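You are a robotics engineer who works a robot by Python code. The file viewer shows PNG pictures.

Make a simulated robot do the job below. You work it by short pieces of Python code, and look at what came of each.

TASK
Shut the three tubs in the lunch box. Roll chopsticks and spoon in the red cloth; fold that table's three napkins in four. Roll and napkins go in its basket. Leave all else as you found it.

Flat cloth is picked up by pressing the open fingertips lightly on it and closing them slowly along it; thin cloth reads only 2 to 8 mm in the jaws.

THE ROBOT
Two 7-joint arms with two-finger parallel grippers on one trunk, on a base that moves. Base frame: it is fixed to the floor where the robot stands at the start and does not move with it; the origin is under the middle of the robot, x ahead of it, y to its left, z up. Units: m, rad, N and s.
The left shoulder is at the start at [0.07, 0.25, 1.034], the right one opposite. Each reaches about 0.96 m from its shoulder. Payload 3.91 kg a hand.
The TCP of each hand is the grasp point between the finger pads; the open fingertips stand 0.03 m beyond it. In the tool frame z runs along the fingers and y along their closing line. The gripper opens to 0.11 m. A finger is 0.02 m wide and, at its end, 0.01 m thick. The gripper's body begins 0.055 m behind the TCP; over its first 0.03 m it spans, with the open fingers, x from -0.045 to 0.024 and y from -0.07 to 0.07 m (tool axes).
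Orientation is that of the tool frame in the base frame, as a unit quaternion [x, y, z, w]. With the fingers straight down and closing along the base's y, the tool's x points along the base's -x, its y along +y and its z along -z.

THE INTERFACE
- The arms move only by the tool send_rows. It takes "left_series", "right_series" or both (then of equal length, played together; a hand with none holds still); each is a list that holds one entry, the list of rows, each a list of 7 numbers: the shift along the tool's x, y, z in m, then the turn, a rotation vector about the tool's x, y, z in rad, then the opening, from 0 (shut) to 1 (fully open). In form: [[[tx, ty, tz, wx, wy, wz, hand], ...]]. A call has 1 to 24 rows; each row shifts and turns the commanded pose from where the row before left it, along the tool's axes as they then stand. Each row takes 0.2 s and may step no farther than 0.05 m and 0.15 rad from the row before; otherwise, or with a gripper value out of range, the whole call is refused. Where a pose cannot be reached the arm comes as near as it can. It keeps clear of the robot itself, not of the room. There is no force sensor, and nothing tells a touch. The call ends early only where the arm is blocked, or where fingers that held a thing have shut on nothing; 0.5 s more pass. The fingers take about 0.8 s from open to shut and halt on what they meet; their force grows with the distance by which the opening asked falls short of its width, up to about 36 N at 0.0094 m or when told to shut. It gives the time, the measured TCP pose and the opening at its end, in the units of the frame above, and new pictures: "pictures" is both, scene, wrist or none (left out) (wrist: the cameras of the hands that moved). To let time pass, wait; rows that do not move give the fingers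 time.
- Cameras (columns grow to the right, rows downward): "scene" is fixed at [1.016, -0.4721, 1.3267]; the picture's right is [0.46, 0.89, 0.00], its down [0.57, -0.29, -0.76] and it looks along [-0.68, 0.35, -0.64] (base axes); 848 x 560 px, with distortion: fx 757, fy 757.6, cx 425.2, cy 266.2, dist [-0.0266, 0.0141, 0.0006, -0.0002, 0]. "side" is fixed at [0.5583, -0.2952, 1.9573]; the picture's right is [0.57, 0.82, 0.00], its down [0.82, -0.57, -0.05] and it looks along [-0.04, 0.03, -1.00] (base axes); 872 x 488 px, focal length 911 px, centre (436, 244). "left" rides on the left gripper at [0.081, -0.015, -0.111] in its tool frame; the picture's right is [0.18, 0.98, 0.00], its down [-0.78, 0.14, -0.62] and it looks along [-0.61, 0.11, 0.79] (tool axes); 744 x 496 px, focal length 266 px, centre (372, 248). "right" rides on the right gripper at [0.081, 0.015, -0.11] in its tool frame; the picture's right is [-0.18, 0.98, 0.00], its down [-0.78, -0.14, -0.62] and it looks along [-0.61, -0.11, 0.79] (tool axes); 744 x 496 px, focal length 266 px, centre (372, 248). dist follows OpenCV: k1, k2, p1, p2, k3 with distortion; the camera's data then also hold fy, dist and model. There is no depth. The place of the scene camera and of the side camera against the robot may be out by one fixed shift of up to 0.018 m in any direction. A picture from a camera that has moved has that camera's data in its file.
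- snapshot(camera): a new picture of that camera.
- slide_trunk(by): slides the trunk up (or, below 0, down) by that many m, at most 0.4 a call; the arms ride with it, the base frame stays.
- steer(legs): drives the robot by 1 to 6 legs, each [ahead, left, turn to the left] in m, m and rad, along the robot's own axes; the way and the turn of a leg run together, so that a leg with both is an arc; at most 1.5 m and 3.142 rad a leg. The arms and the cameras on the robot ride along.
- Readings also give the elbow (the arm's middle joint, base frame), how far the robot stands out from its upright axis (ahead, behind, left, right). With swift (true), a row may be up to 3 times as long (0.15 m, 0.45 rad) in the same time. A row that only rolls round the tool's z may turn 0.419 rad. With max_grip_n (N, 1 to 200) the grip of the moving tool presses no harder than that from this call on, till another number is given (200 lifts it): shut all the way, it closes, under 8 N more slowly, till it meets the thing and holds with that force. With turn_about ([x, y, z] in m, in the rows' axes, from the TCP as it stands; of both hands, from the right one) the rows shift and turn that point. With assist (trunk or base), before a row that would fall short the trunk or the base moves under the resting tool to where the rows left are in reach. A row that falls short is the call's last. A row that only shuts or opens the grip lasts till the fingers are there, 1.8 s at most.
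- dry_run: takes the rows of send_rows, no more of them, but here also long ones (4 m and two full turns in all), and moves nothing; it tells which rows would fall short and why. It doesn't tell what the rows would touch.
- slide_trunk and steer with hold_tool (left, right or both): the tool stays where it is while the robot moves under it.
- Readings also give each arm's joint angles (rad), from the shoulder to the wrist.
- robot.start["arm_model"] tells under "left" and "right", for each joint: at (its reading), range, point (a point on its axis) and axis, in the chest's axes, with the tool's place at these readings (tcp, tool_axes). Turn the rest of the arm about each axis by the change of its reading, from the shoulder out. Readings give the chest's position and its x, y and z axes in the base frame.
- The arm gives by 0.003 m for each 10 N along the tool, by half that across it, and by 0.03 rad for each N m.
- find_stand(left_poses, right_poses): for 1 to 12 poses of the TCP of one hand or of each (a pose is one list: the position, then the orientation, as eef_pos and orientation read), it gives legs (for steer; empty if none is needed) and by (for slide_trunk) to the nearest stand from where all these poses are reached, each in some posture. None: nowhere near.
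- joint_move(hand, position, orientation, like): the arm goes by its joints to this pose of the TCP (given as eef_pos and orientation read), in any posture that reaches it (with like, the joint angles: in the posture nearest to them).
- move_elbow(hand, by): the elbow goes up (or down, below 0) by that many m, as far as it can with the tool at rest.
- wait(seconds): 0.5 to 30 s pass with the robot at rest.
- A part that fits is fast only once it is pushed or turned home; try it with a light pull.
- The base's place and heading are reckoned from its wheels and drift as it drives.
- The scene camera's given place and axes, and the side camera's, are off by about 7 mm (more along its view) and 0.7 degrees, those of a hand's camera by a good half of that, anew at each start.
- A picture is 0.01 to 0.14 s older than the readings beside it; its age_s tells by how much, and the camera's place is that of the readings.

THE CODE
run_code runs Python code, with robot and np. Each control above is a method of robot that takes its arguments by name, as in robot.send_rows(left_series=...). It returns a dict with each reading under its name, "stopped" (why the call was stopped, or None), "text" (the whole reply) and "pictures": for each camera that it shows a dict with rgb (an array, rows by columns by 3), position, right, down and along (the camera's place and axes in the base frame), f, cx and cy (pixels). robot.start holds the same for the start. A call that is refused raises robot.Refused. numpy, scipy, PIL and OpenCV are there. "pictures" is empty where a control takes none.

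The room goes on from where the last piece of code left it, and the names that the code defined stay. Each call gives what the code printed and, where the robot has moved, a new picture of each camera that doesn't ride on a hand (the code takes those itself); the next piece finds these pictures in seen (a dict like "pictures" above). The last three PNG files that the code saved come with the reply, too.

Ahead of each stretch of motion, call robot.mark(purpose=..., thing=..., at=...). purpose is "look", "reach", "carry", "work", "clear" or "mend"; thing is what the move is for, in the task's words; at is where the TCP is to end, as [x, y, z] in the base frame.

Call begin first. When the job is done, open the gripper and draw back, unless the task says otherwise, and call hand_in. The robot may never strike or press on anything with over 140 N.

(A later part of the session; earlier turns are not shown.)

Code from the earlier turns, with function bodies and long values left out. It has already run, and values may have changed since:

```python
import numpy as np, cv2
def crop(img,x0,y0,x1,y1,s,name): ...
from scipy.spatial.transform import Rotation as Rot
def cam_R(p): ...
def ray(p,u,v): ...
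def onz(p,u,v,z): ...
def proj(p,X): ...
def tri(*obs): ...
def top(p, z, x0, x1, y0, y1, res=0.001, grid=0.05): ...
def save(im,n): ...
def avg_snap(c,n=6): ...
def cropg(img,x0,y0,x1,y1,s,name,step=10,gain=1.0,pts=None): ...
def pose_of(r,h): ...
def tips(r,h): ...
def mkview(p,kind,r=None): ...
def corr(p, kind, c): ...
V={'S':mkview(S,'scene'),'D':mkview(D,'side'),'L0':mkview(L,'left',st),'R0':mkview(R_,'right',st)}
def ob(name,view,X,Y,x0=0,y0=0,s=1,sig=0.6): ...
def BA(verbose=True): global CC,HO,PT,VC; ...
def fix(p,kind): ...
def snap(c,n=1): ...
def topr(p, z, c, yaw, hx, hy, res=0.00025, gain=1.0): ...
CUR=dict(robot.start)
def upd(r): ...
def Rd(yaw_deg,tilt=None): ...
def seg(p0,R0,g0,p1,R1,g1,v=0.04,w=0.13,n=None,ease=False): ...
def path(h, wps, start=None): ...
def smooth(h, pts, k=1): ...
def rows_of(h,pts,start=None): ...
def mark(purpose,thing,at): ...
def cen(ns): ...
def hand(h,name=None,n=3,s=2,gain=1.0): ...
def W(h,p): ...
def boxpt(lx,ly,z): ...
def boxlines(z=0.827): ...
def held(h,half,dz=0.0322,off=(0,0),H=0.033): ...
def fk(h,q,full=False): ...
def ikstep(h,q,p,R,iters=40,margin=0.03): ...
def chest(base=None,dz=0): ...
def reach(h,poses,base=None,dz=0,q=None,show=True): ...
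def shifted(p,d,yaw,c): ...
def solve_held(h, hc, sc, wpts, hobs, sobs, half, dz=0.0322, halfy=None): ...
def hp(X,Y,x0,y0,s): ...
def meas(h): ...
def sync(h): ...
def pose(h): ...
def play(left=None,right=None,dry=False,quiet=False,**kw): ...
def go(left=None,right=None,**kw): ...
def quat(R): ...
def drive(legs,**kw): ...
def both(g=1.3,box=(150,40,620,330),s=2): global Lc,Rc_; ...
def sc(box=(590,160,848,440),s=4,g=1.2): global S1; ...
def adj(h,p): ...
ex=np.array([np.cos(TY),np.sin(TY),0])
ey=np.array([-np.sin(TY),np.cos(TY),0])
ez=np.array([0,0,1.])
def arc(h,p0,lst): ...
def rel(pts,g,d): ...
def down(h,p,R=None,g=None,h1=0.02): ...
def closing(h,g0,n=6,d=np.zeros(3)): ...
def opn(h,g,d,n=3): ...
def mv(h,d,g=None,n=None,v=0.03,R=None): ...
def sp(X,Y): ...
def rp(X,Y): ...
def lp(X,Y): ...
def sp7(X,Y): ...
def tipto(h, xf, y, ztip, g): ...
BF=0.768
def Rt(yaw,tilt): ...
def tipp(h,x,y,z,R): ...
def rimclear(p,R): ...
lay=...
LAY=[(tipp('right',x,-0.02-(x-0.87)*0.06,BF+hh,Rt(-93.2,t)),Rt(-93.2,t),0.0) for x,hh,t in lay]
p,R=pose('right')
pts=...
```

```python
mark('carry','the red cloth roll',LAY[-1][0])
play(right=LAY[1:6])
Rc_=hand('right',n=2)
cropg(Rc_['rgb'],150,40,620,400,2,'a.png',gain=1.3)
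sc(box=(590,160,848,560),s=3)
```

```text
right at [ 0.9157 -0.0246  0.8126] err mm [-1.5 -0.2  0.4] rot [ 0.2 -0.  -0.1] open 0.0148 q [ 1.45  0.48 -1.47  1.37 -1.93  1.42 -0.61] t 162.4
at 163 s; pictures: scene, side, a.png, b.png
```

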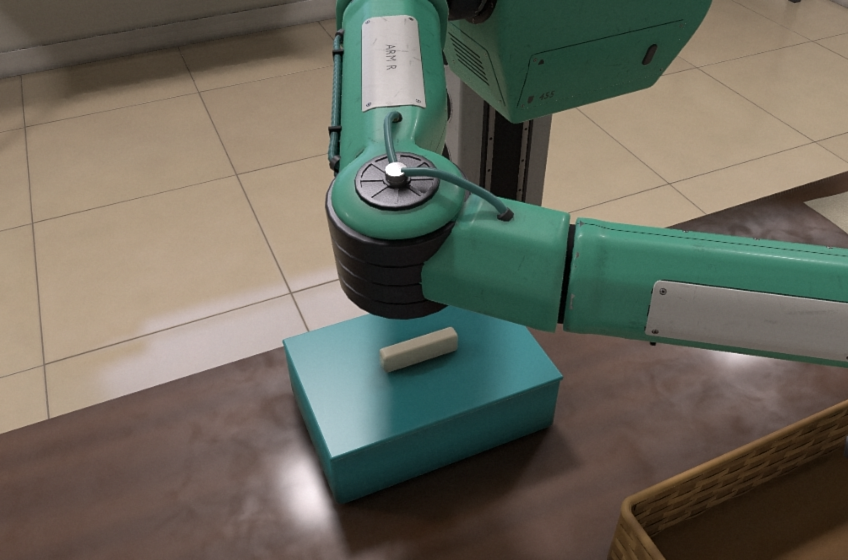

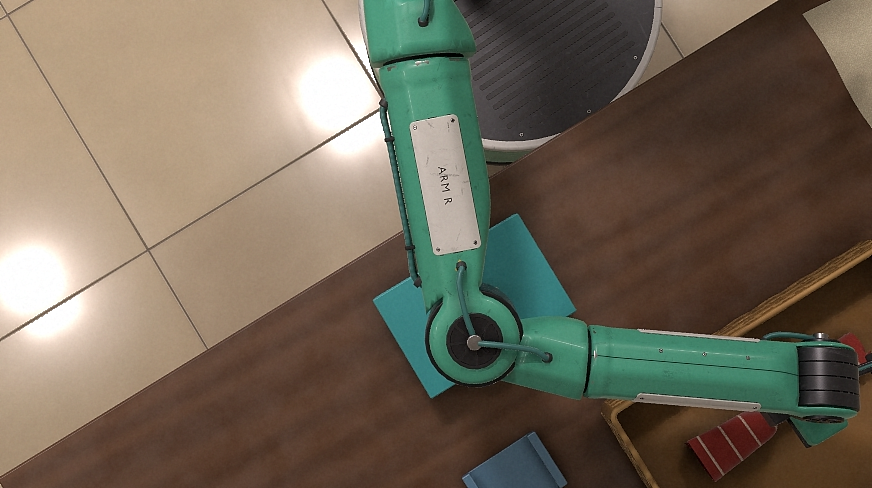

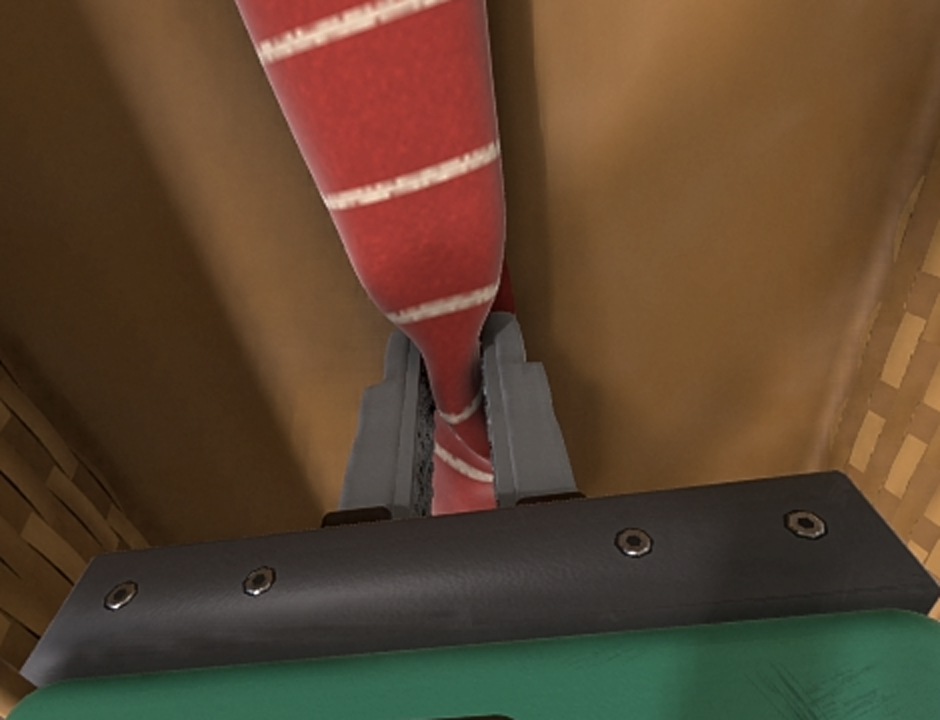

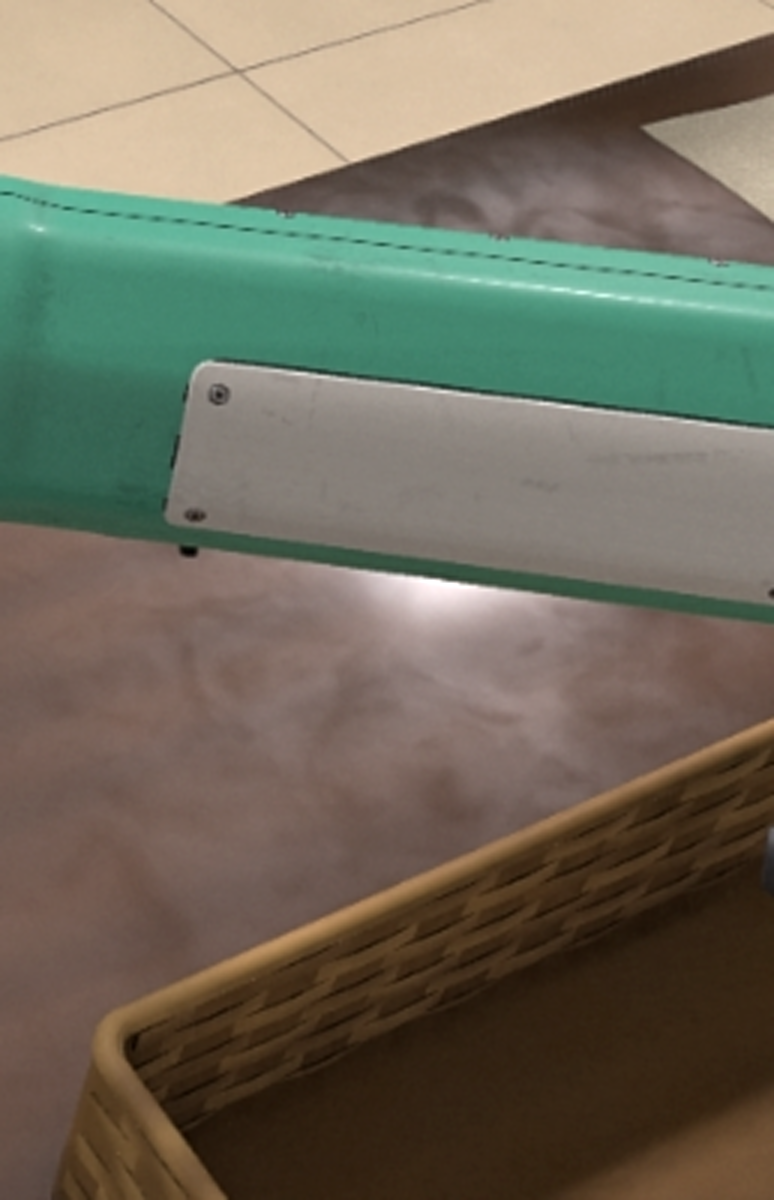

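```python
play(right=LAY[6:])
Rc_=hand('right',n=2)
cropg(Rc_['rgb'],150,0,620,400,2,'a.png',gain=1.3)
S2=snap('side',2); cropg(S2['rgb'],580,240,872,488,4,'b.png',gain=1.3)
```

```text
right at [ 0.8716 -0.0227  0.8065] err mm [-0.3 -1.   0. ] rot [ 0.2  0.1 -0.1] open 0.0148 q [ 1.44  0.47 -1.44  1.35 -1.73  1.59 -0.64] t 167.6
at 168 s; pictures: scene, side, a.png, b.png
```

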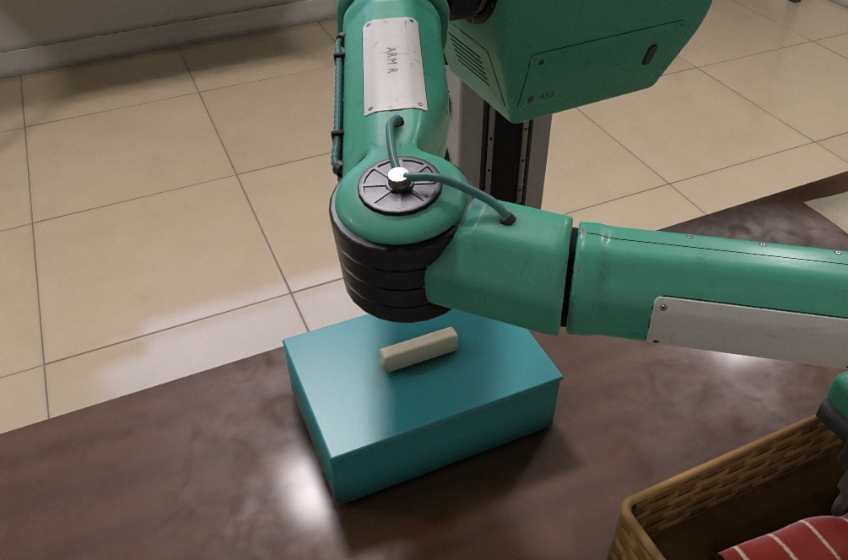

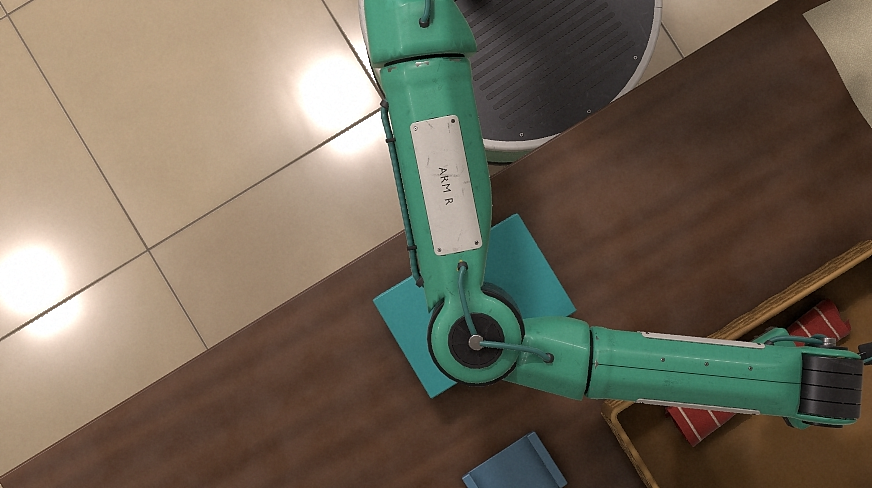

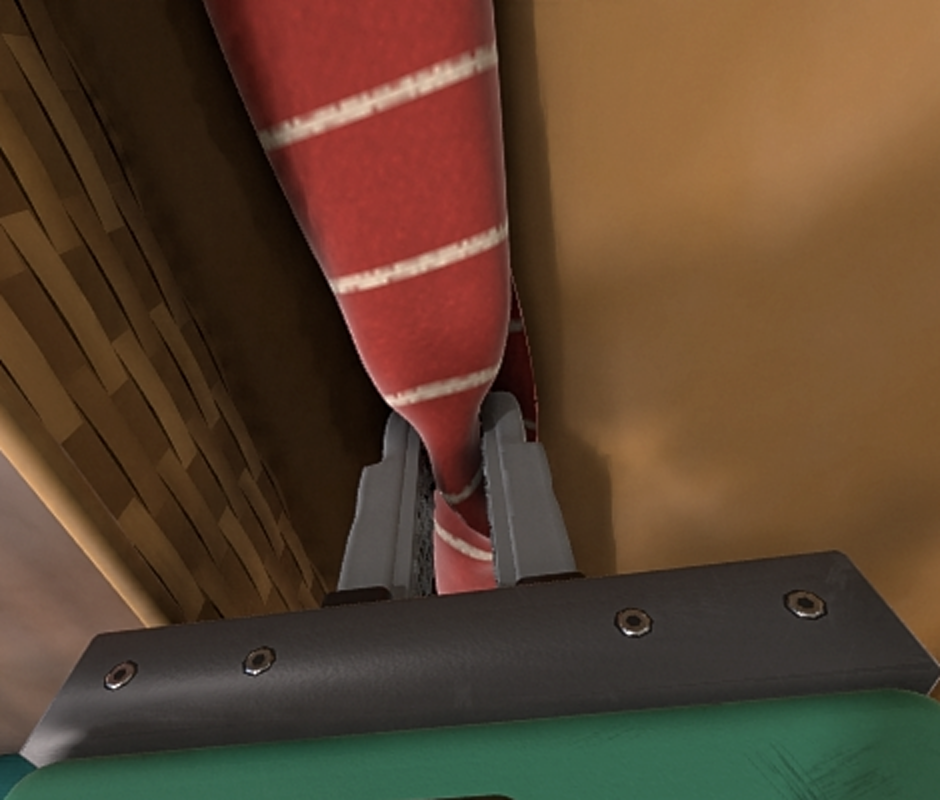

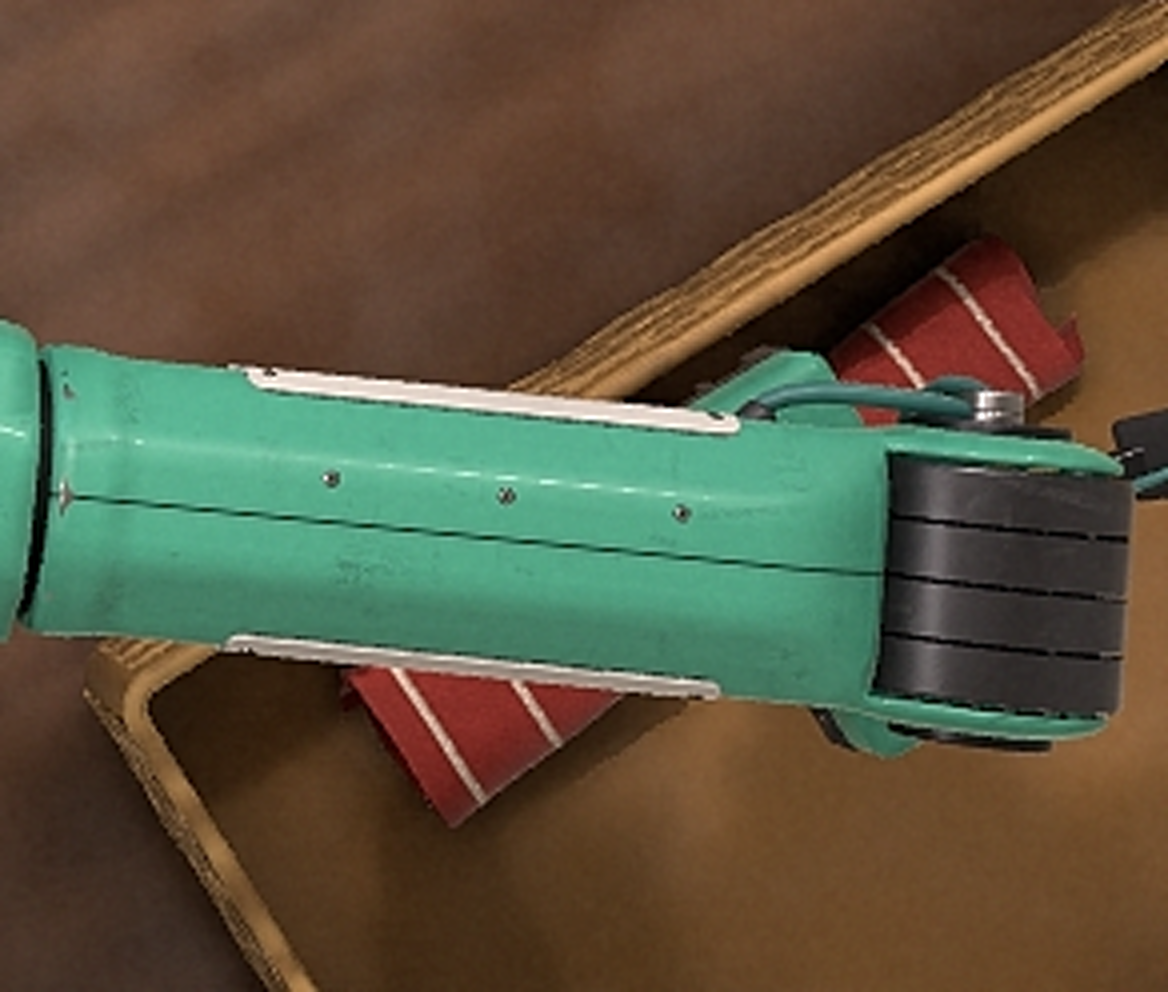

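```python
p,R=pose('right')
mark('clear','the red cloth roll',p+[0.0,0,0.11])
pts=[(p+[0,0,-0.002],R,0.0),(p+[0,0,-0.003],R,0.02),(p+[0.0005,0,-0.0025],R,0.032),(p+[0.001,0,-0.001],R,0.045),(p+[0.0015,0,0.001],R,0.056),(p+[0.002,0,0.008],R,0.06),(p+[0.002,0,0.025],R,0.06),(p+[0.002,0,0.05],R,0.06),(p+[0.002,0,0.08],R,0.06),(p+[0.002,0,0.11],R,0.06)]
go(right=pts)
Rc_=hand('right',n=2)
cropg(Rc_['rgb'],100,0,680,400,2,'a.png',gain=1.3)
sc(box=(590,360,848,560),s=4)
```

```text
right at [ 0.8733 -0.0223  0.9171] err mm [-0.6 -0.6  0.6] rot [-0.3 -0.1 -0. ] open 0.0596 q [ 1.58  0.45 -1.38  1.33 -1.64  1.74 -0.64] t 171.1
at 171 s; pictures: scene, side, a.png, b.png
```

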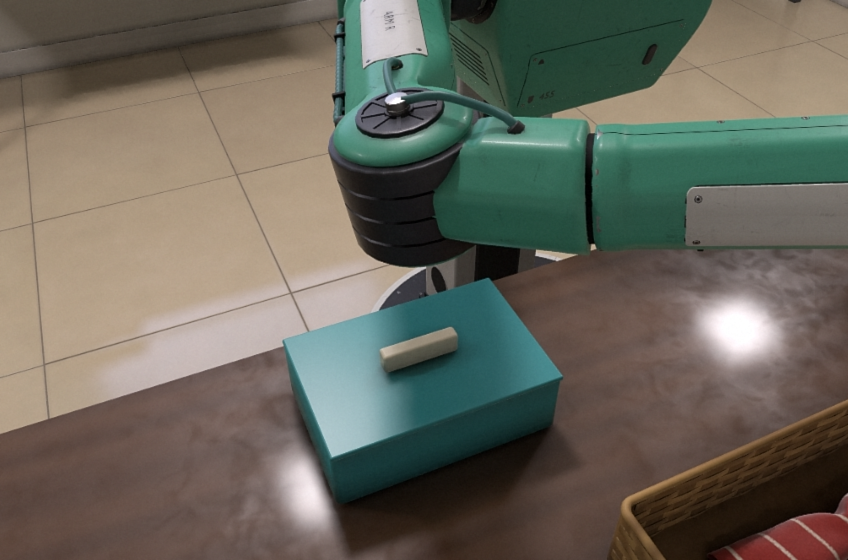

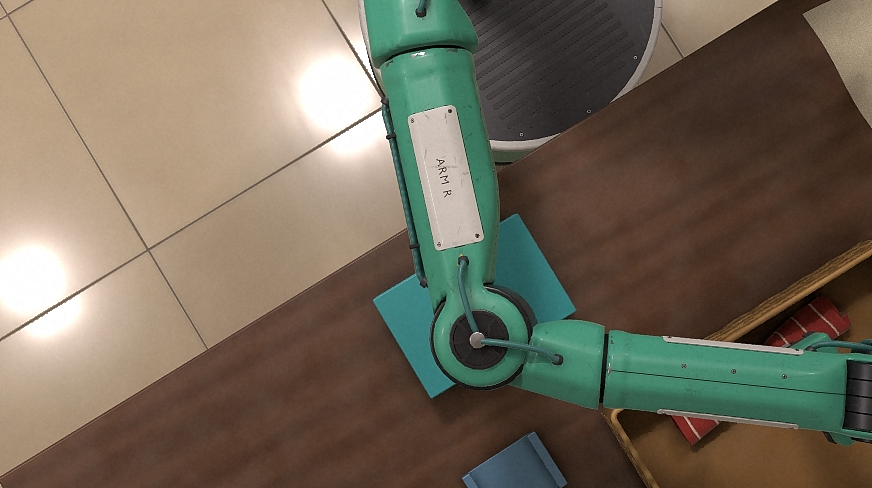

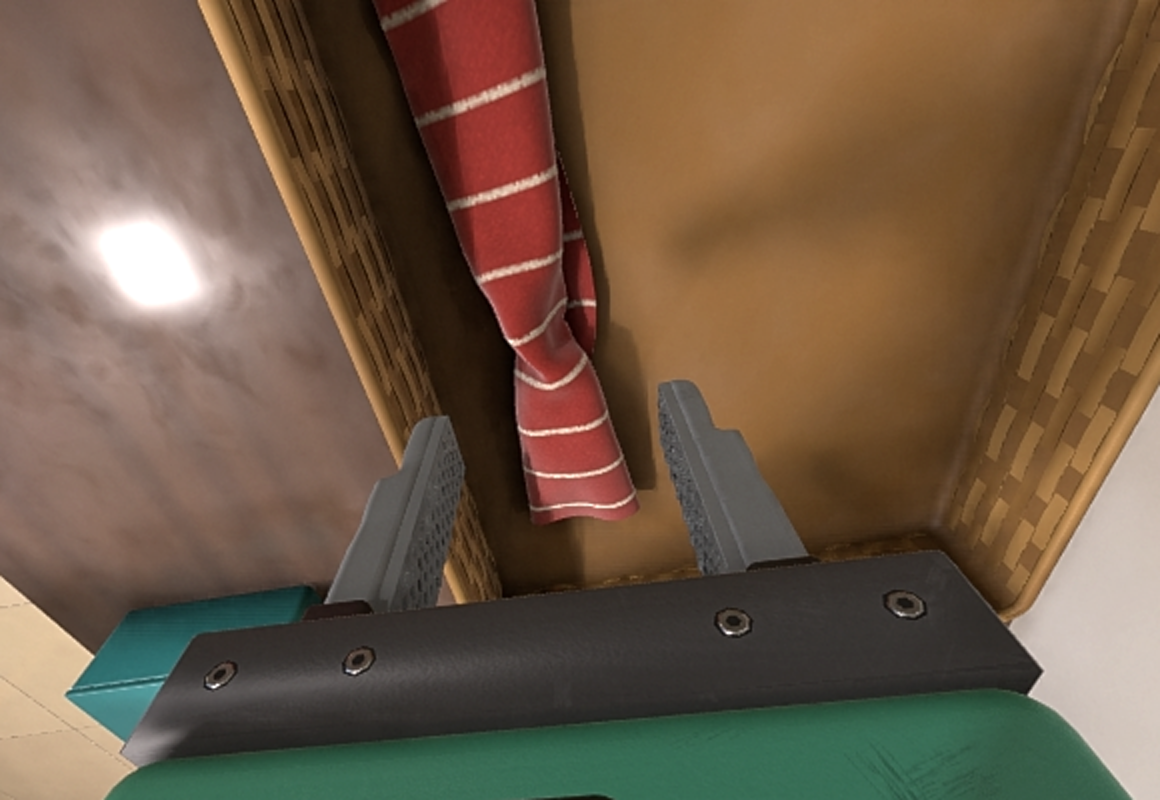

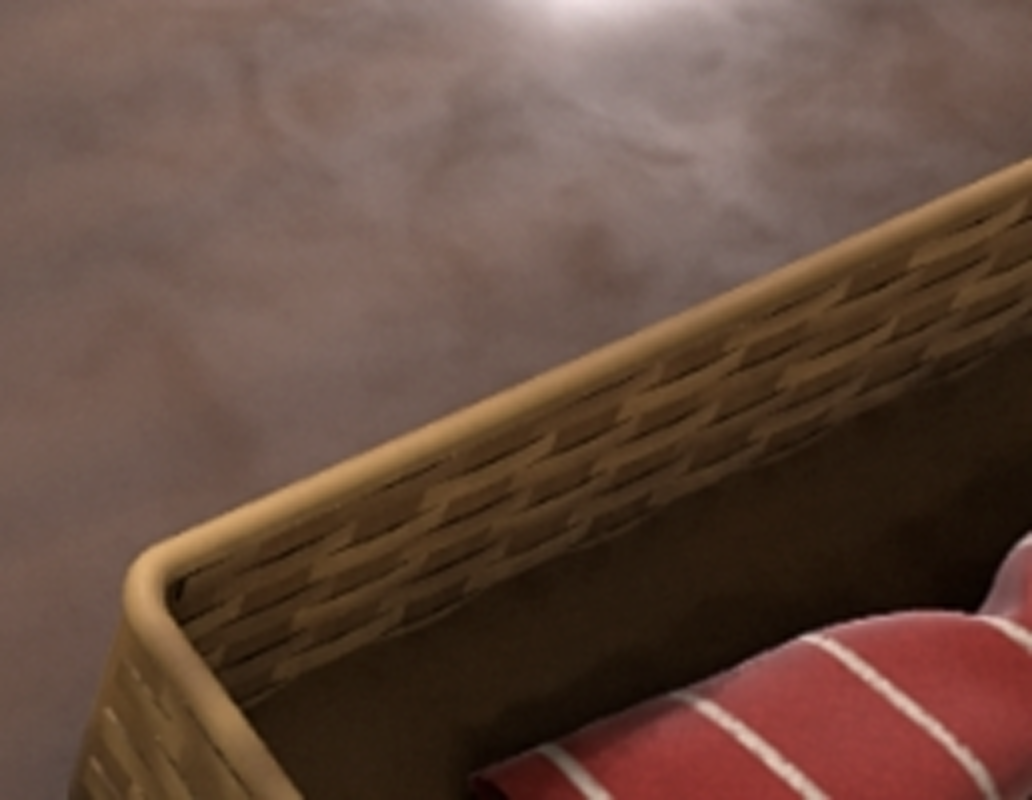

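```python
Lc=hand('left',n=3); Rc_=hand('right',n=3)
save(np.vstack([Lc['rgb'],Rc_['rgb']]),'a.png')
TZ=0.7635
save(top(Lc,TZ,0.45,1.2,0.15,0.72,0.001),'b.png')
print(meas('left'),CUR['left_joint angles'],CUR['right_joint angles'])
print({k:v for k,v in CUR.items() if k not in('pictures','text')})
```

```text
(array([0.6004, 0.3996, 0.9008]), array([[ 0.0594,  0.9982, -0.0027],
       [ 0.9982, -0.0593,  0.0057],
       [ 0.0056, -0.003 , -1.    ]])) [1.545, 1.14, -1.349, 2.286, 1.691, -1.733, -0.475] [1.581, 0.452, -1.382, 1.332, -1.644, 1.738, -0.644]
{'stopped': None, 'clock': 171.1, 'left_eef_pos': [0.6004, 0.3996, 0.9008], 'left_orientation': [0.728, 0.686, 0.001, -0.003], 'left_opening': 0.0496, 'left_joint angles': [1.545, 1.14, -1.349, 2.286, 1.691, -1.733, -0.475], 'left_elbow': [0.4318, 0.7239, 1.0329], 'right_eef_pos': [0.8733, -0.0223, 0.9171], 'right_orientation': [0.727, 0.687, 0.011, 0.015], 'right_opening': 0.0596, 'right_joint angles': [1.581, 0.452, -1.382, 1.332, -1.644, 1.738, -0.644], 'right_elbow': [0.614, -0.288, 1.0409], 'trunk travel left (down, up)': [-0.467, 0.473], 'robot x, y, heading': [0.1787, 0.1216, 0.0], 'stands out': [0.75, 0.29, 0.68, 0.49], 'chest position': [0.1797, 0.1197, 1.0329], 'chest axes': [[1.0, -0.0013, -0.0039], [0.0013, 1.0, -0.0008], [0.0039, 0.0008, 1.0]], 'arm_model': {'left': {'at': [1.65684, 0.32079, -1.47725, 1.46677, 1.63066, -1.69541, 1.15384], 'range': [[-1.15192, 2.96706], [-0.40143, 2.56563], [-2.56563, 2.56563], [0.03491, 2.51327], [-2.86234, 2.86234], [-2.00713, 2.00713], [-3.00197, 3.00197]], 'point': [[0.0666, 0.176, 0.0003], [0.0666, 0.2516, 0.0002], [0.1801, 0.2894, 0.0103], [0.4508, 0.3589, 0.0363], [0.5164, 0.2597, 0.0531], [0.6173, 0.0316, 0.086], [0.618, 0.0315, 0.031]], 'axis': [[0.0, -1.0, 0.0015],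 [-0.0891, 0.0015, 0.996], [-0.9452, -0.3155, -0.0841], [0.1181, -0.0901, -0.9889], [-0.4009, 0.9068, -0.1305], [-0.9139, -0.4057, -0.0116], [-0.0131, 0.001, 0.9999]], 'slides': [False, False, False, False, False, False, False], 'tcp': [0.6198, 0.0314, -0.104], 'tool_axes': [[-0.9999, -0.0008, -0.0131], [-0.0008, 1.0, -0.001], [0.0131, -0.001, -0.9999]]}, 'right': {'at': [0.42028, 1.79559, -0.2536, 2.25985, -1.30917, 1.56678, -2.5323], 'range': [[-1.15192, 2.96706], [-0.40143, 2.56563], [-2.56563, 2.56563], [0.03491, 2.51327], [-2.86234, 2.86234], [-2.00713, 2.00713], [-3.00197, 3.00197]], 'point': [[0.0666, -0.1728, 0.0008], [0.0666, -0.2484, 0.0009], [0.0557, -0.3654, 0.0255], [0.0497, -0.6394, 0.0863], [0.1575, -0.5868, 0.0923], [0.363, -0.4418, 0.0935], [0.3638, -0.442, 0.0385]], 'axis': [[0.0, -1.0, 0.0015], [-0.9117, -0.0006, -0.4109], [-0.0916, -0.9745, 0.2047], [-0.1591, 0.2173, 0.9631], [0.817, 0.5766, 0.0049], [-0.5766, 0.817, -0.011], [0.0136, -0.0039, -0.9999]], 'slides': [False, False, False, False, False, False, False], 'tcp': [0.3656, -0.4425, -0.0965], 'tool_axes': [[-0.9999, -0.0054, -0.0136], [-0.0053, 1.0, -0.004], [0.0136, -0.0039, -0.9999]]}}, "right joints allow a turn about the tool's z of": [3.665, -2.269], "left joints allow a turn about the tool's z of": [2.443, -3.491]}
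at 171 s; pictures: a.png, b.png
```

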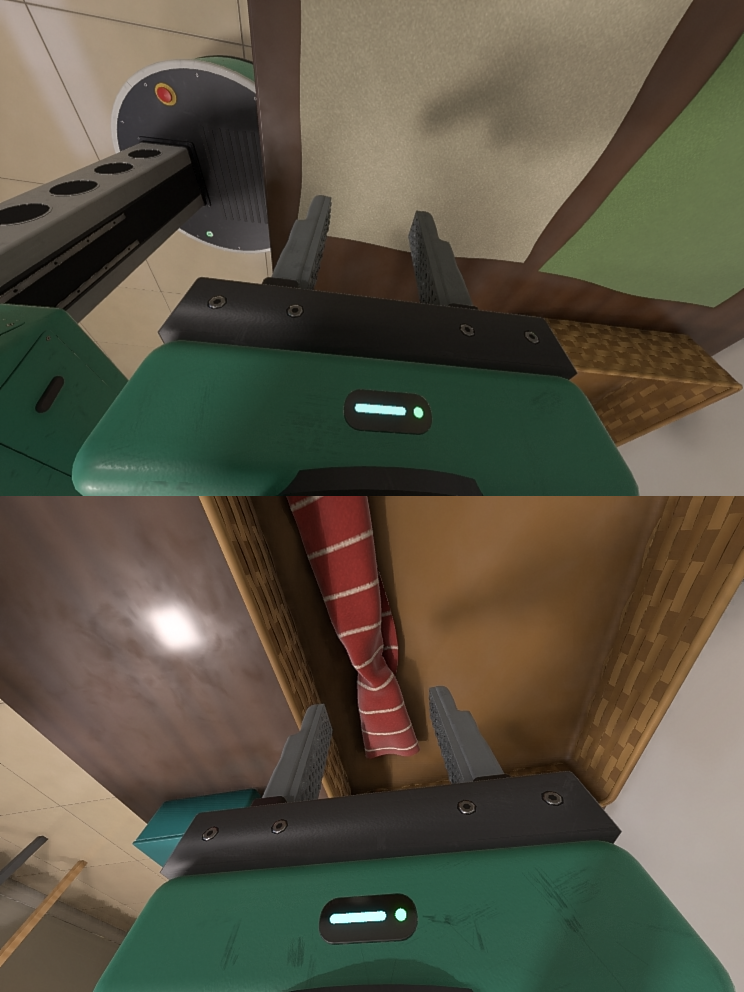

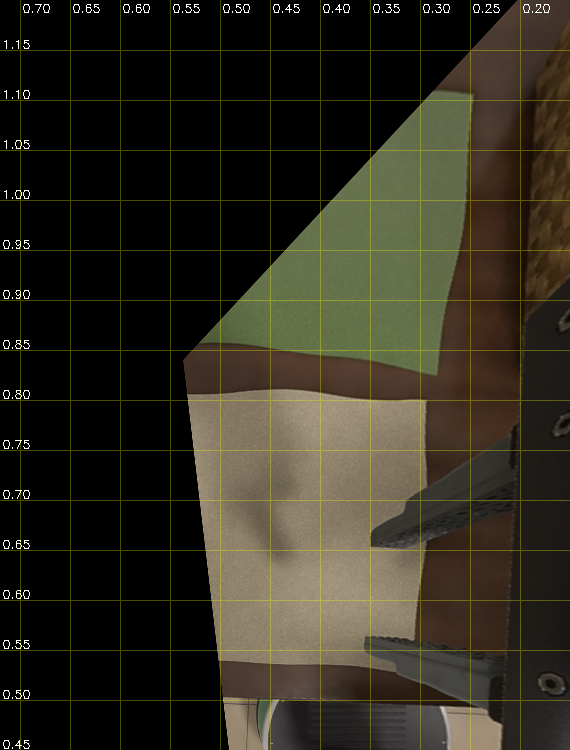

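```python
S1=snap('scene',2)
for uv in [(795,2),(848,0),(848,170),(720,10),(848,80)]: print(uv,onz(S1,*uv,0.0).round(2))
print(list(V.keys()))
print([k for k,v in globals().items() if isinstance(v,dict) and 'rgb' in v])
im=robot.start['pictures']
save(np.vstack([im['left']['rgb'],im['right']['rgb']]),'a.png')
save(top(fix(im['left'],'left'),0.0,-0.6,1.3,0.0,1.6,0.0025,grid=0.2),'b.png')
```

```text
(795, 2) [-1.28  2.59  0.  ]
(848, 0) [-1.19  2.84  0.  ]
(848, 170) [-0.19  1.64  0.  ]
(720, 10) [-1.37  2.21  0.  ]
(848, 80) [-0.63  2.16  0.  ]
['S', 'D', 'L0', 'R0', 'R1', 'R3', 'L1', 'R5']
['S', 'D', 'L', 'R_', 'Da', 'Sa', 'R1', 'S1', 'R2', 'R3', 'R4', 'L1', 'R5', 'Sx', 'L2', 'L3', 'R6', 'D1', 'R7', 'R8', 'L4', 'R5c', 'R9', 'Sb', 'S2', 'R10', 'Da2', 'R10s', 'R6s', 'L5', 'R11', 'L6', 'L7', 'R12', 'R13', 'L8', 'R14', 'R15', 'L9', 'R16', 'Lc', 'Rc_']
at 171 s; pictures: a.png, b.png
```

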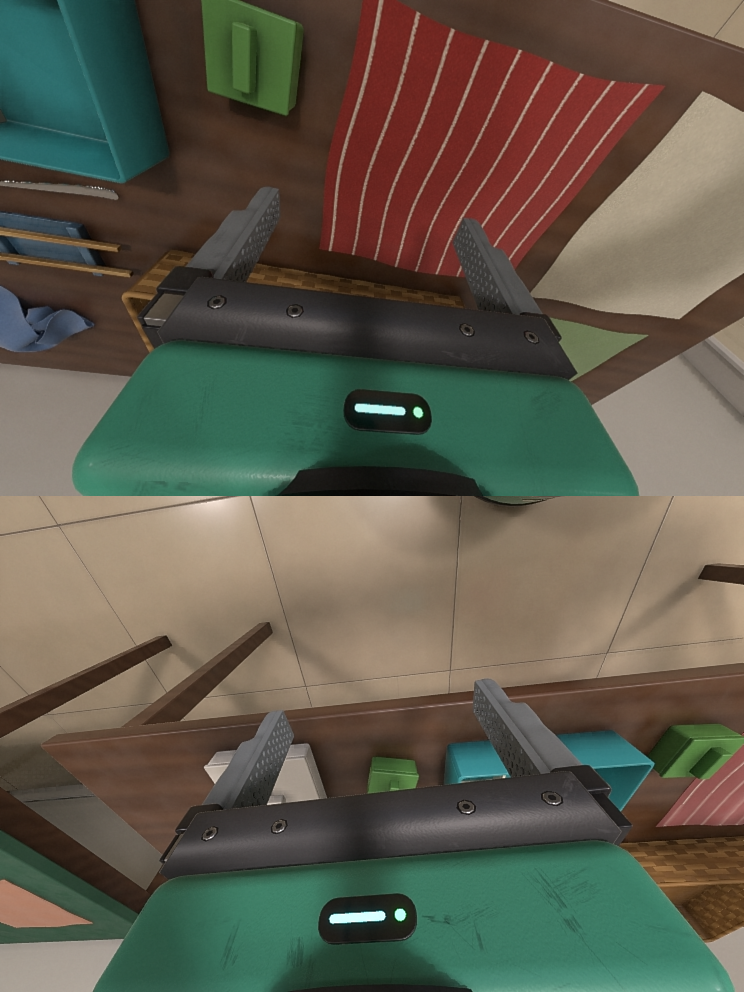

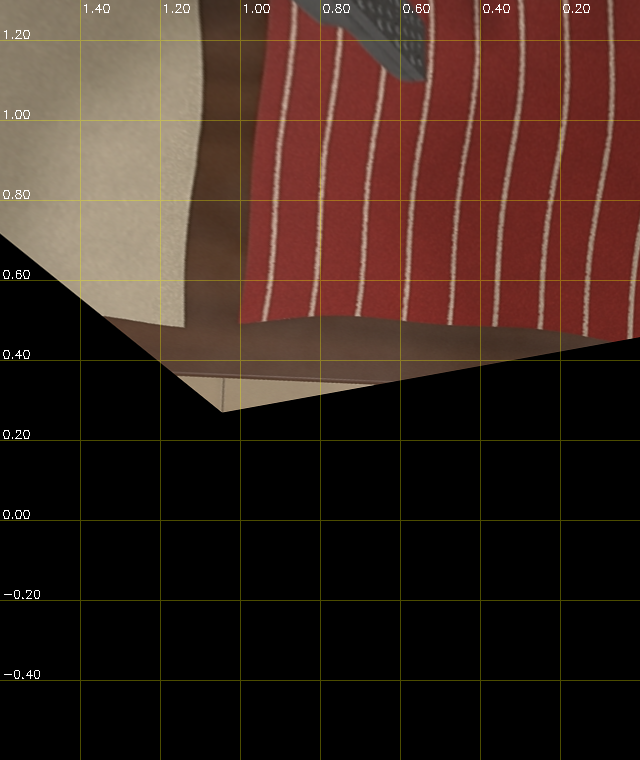

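```python
R0s=fix(robot.start['pictures']['right'],'right')
print('leg',onz(R0s,703,72,0).round(3),onz(R0s,700,83,0).round(3))
B=(0.25,0.42,0.0)
for h,y in(('left',0.53),('right',0.34)):
    reach(h,[(np.array([0.67,y,0.93]),Rd(-93)),(np.array([0.67,y,0.79]),Rd(-93)),(np.array([0.60,y,0.95]),Rd(-93)),(np.array([0.80,y,0.79]),Rt(-93,-35)),(np.array([0.99,y-0.03,0.79]),Rd(-97)),(np.array([0.99,y-0.03,0.96]),Rd(-97)),(np.array([0.80,y,0.79]),Rt(-93,35))],base=B)
reach('right',[(np.array([0.70,0.44,0.90]),Rd(-45)),(np.array([0.70,0.44,0.79]),Rd(-3)),(np.array([1.0,0.12,0.96]),Rd(-3)),(np.array([1.0,-0.03,0.80]),Rd(-3)),(np.array([1.0,-0.18,0.96]),Rd(-3))],base=B)
```

```text
leg [0.557 0.613 0.   ] [0.589 0.622 0.   ]
left [0.67 0.53 0.93] err 0.000 [ 1.62  0.65 -1.36  2.2   1.75 -1.74 -0.05] elbow [0.65 0.89 1.05]
left [0.67 0.53 0.79] err 0.000 [ 1.39  0.66 -1.55  2.22  1.41 -1.59 -0.07] elbow [0.64 0.9  0.98]
left [0.6  0.53 0.95] err 0.000 [ 1.65  0.63 -1.29  2.36  1.86 -1.75  0.15] elbow [0.65 0.89 1.07]
left [0.8  0.53 0.79] err 0.000 [ 1.37  0.43 -1.49  1.41  1.89 -1.9  -0.57] elbow [0.68 0.82 0.96]
left [0.99 0.5  0.79] err 0.000 [ 1.45  0.24 -1.5   1.01  1.45 -1.55 -0.92] elbow [0.71 0.74 0.99]
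left [0.99 0.5  0.96] err 0.000 [ 1.67  0.21 -1.42  0.97  1.55 -1.77 -0.94] elbow [0.71 0.73 1.08]
left [0.8  0.53 0.79] err 0.000 [ 1.39  0.67 -1.63  2.15  0.75 -1.43 -0.07] elbow [0.64 0.9  0.97]
right [0.67 0.34 0.93] err 0.000 [ 1.56  0.54 -1.3   2.16 -1.43  1.79  0.12] elbow [ 0.67 -0.02  1.04]
right [0.67 0.34 0.79] err 0.000 [ 1.34  0.57 -1.49  2.18 -1.75  1.64  0.08] elbow [ 0.66 -0.03  0.96]
right [0.6  0.34 0.95] err 0.000 [ 1.59  0.51 -1.23  2.32 -1.32  1.81  0.33] elbow [ 0.68 -0.01  1.05]
right [0.8  0.34 0.79] err 0.000 [ 1.3   0.38 -1.39  1.39 -1.28  1.89 -0.44] elbow [0.69 0.04 0.94]
right [0.99 0.31 0.79] err 0.000 [ 1.42  0.29 -1.43  1.05 -1.74  1.58 -0.7 ] elbow [0.71 0.07 0.98]
right [0.99 0.31 0.96] err 0.000 [ 1.64  0.27 -1.35  1.   -1.64  1.8  -0.71] elbow [0.71 0.08 1.07]
right [0.8  0.34 0.79] err 0.000 [ 1.38  0.55 -1.62  2.09 -2.39  1.56  0.06] elbow [ 0.67 -0.02  0.97]
right [0.7  0.44 0.9 ] err 0.000 [ 1.53  0.28 -1.38  1.94 -1.54  1.75 -0.7 ] elbow [0.71 0.08 1.02]
right [0.7  0.44 0.79] err 0.000 [ 1.39  0.3  -1.53  1.94 -1.73  1.62 -1.46] elbow [0.7  0.07 0.97]
right [1.   0.12 0.96] err 0.000 [ 1.66  0.56 -1.41  1.02 -1.61  1.79 -2.62] elbow [ 0.67 -0.03  1.07]
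right [ 1.   -0.03  0.8 ] err 0.000 [ 1.45  0.72 -1.45  0.91 -1.67  1.55 -2.9 ] elbow [ 0.63 -0.08  1.  ]
right [ 1.   -0.18  0.96] err 0.090 [ 1.78  0.87 -1.67  0.84 -1.56  1.65 -2.97] elbow [ 0.59 -0.12  1.09]
at 171 s; pictures: none, as the robot has not moved
```

```python
mark('reach','cream napkin',[0.67,0.53,0.95])
drive([[0.071,0.298,0.0]])
Lc=hand('left',n=2); Rc_=hand('right',n=2); La,Ra=Lc,Rc_
save(np.hstack([top(Lc,TZ,0.45,1.2,0.15,0.85,0.00125),top(Rc_,TZ,0.45,1.2,0.15,0.85,0.00125)]),'b.png')
```

```text
stopped None base [0.2438, 0.4119, 0.008] chest [0.2507, 0.4112, 1.033] t 173.2
left [0.6678 0.6938 0.901 ] 0.0496
right [0.9445 0.2738 0.9165] 0.0596
at 173 s; pictures: scene, side, b.png
```

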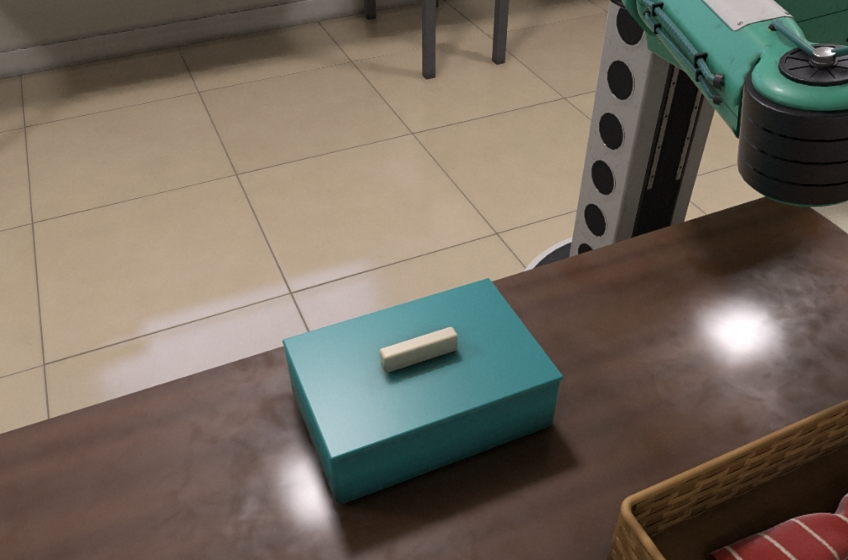

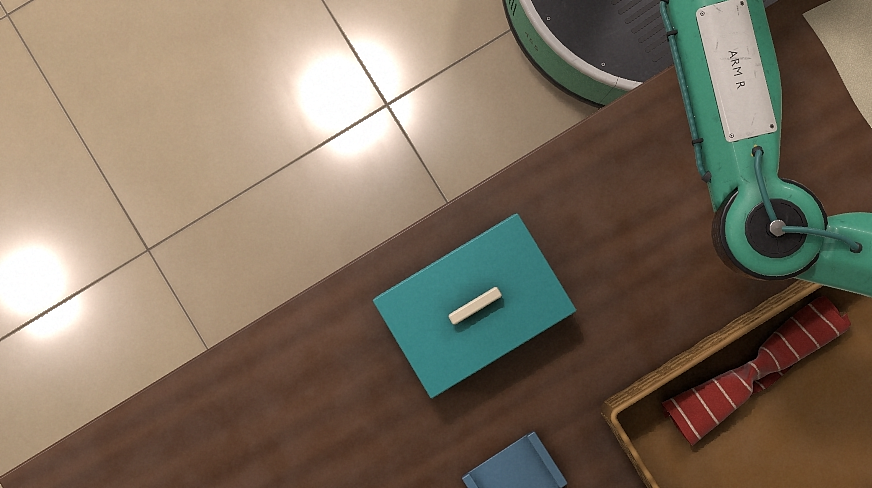

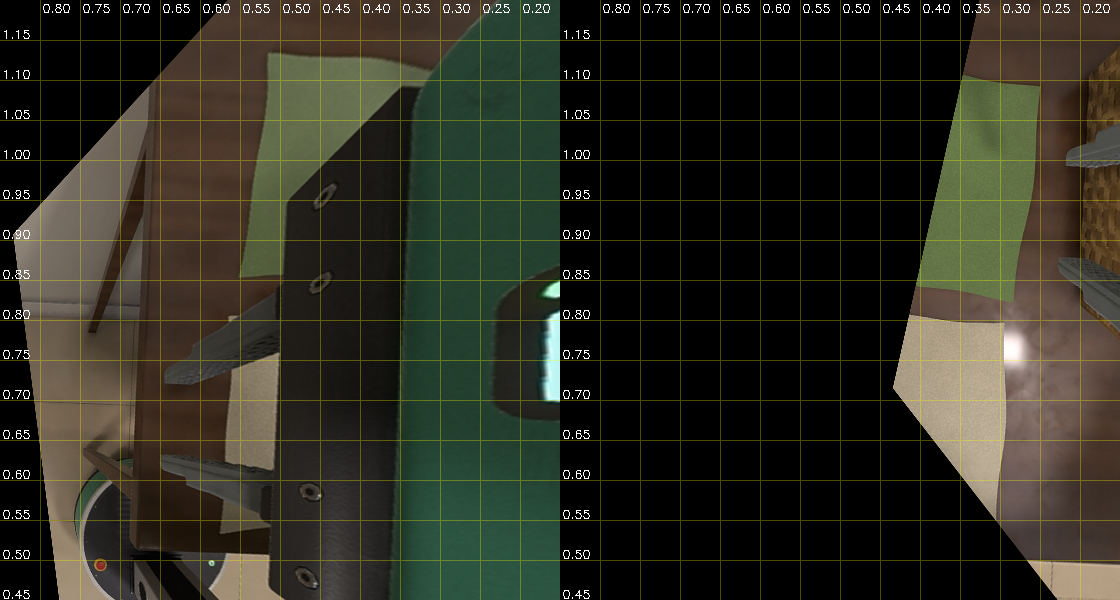

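```python
psi=-92.5; G0=0.034
c=np.array([0.667,0.436,0]); e=np.array([-np.sin(np.radians(psi+90)),np.cos(np.radians(psi+90)),0])
PL=c+e*0.094; PR=c-e*0.094
go(left=path('left',[dict(p=W('left',PL+[0,0,0.90]),R=Rd(psi),g=G0,n=7)]),right=path('right',[dict(p=W('right',PR+[0,0,0.90]),R=Rd(psi),g=G0,n=7)]))
Lc=hand('left',n=3); Rc_=hand('right',n=3)
save(np.hstack([top(Lc,TZ,0.48,0.88,0.24,0.64,0.0006),top(Rc_,TZ,0.48,0.88,0.24,0.64,0.0006)]),'b.png')
save(np.hstack([Lc['rgb'],Rc_['rgb']]),'a.png')
```

```text
left at [0.6704 0.5286 0.8988] err mm [ 0.5  0.7 -0.6] rot [ 0.2 -0.   0.2] open 0.0336 q [ 1.57  0.66 -1.4   2.22  1.67 -1.71 -0.05] t 175.2
right at [0.6646 0.3416 0.8986] err mm [0.7 1.2 0.1] rot [-0.  -0.  -0.1] open 0.0356 q [ 1.57  0.55 -1.4   2.19 -1.48  1.71  0.13] t 175.2
at 175 s; pictures: scene, side, b.png, a.png
```

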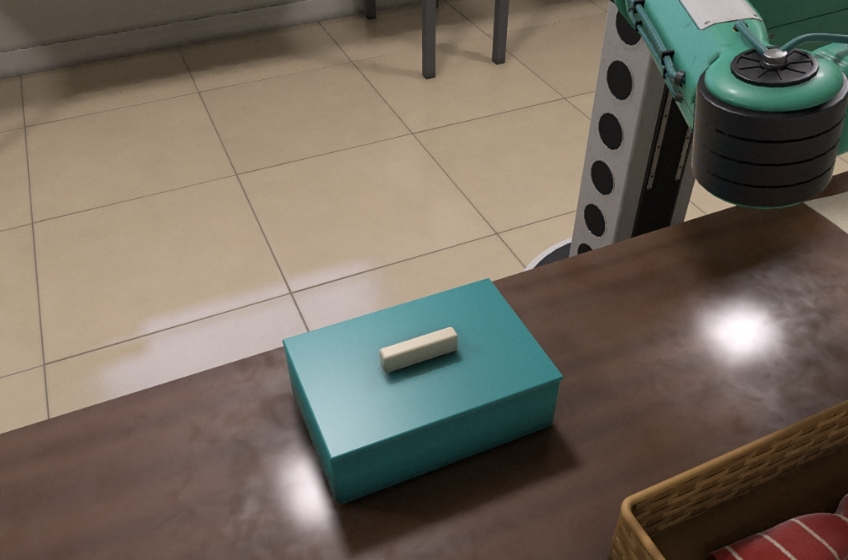

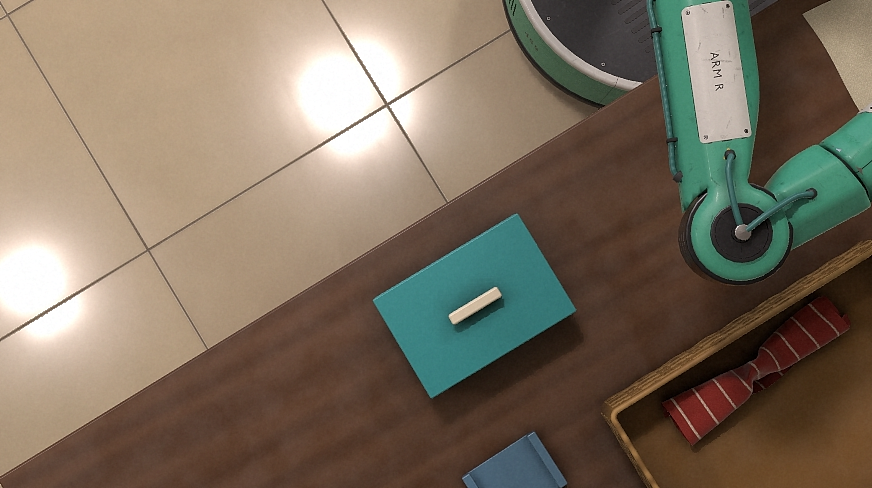

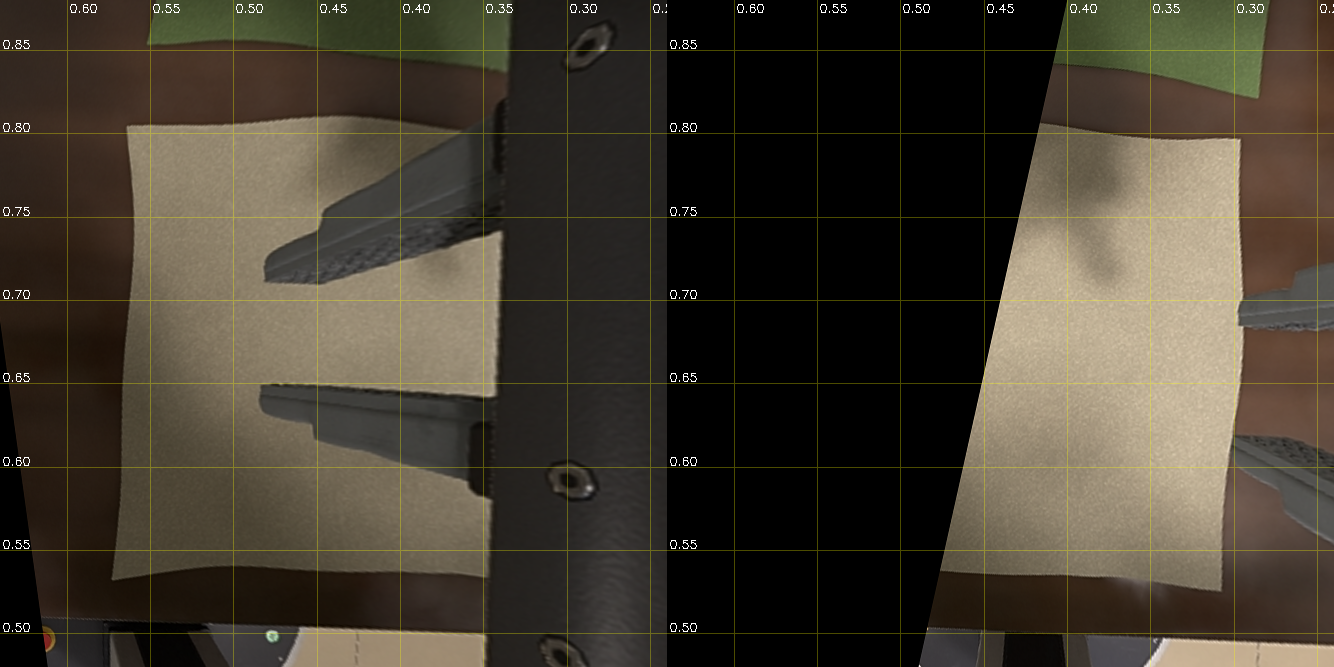

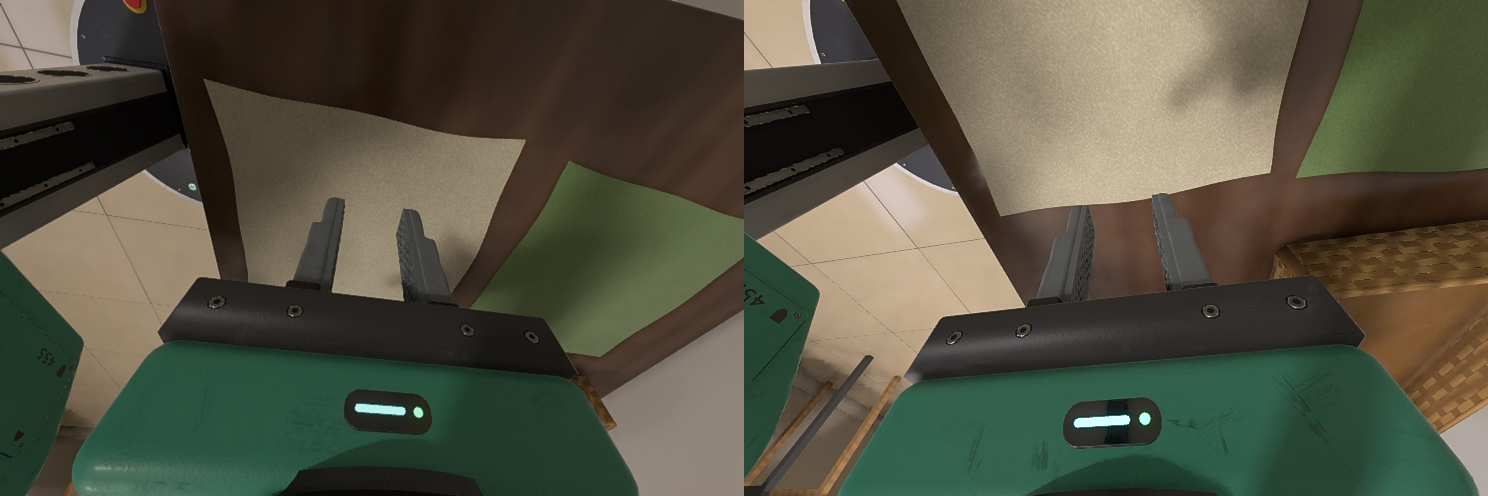

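```python
PL=np.array([0.670,0.524,0.7925]); PR=np.array([0.663,0.336,0.7925])
mark('reach','cream napkin',PL)
go(left=down('left',W('left',PL)),right=down('right',W('right',PR)))
mark('work','cream napkin',PL)
play(left=closing('left',G0,8,np.array([0,0.0008,0.0])),right=closing('right',G0,8,np.array([0,0.0008,0.0])),max_grip_n=22)
both(box=(100,0,680,330),s=1.4)
```

```text
left at [0.6693 0.5229 0.7945] err mm [0.5 0.9 2.6] rot [ 0.1 -0.4  0.2] open 0.0336 q [ 1.4   0.65 -1.53  2.22  1.41 -1.6  -0.06] t 177.0
right at [0.6639 0.3358 0.7929] err mm [-0.1  1.5  1.9] rot [-0.2 -0.3  0.1] open 0.0336 q [ 1.4   0.57 -1.55  2.2  -1.73  1.6   0.1 ] t 177.0
left at [0.67   0.5233 0.7943] err mm [1.2 0.5 2.4] rot [-0.  -0.3 -0.1] open 0.002 q [ 1.4   0.65 -1.53  2.22  1.41 -1.6  -0.07] t 190.4
right at [0.6641 0.3359 0.7929] err mm [0.1 0.8 1.9] rot [-0.  -0.3  0.1] open 0.002 q [ 1.42  0.57 -1.56  2.2  -1.73  1.59  0.1 ] t 190.4
at 190 s; pictures: scene, side, a.png
```

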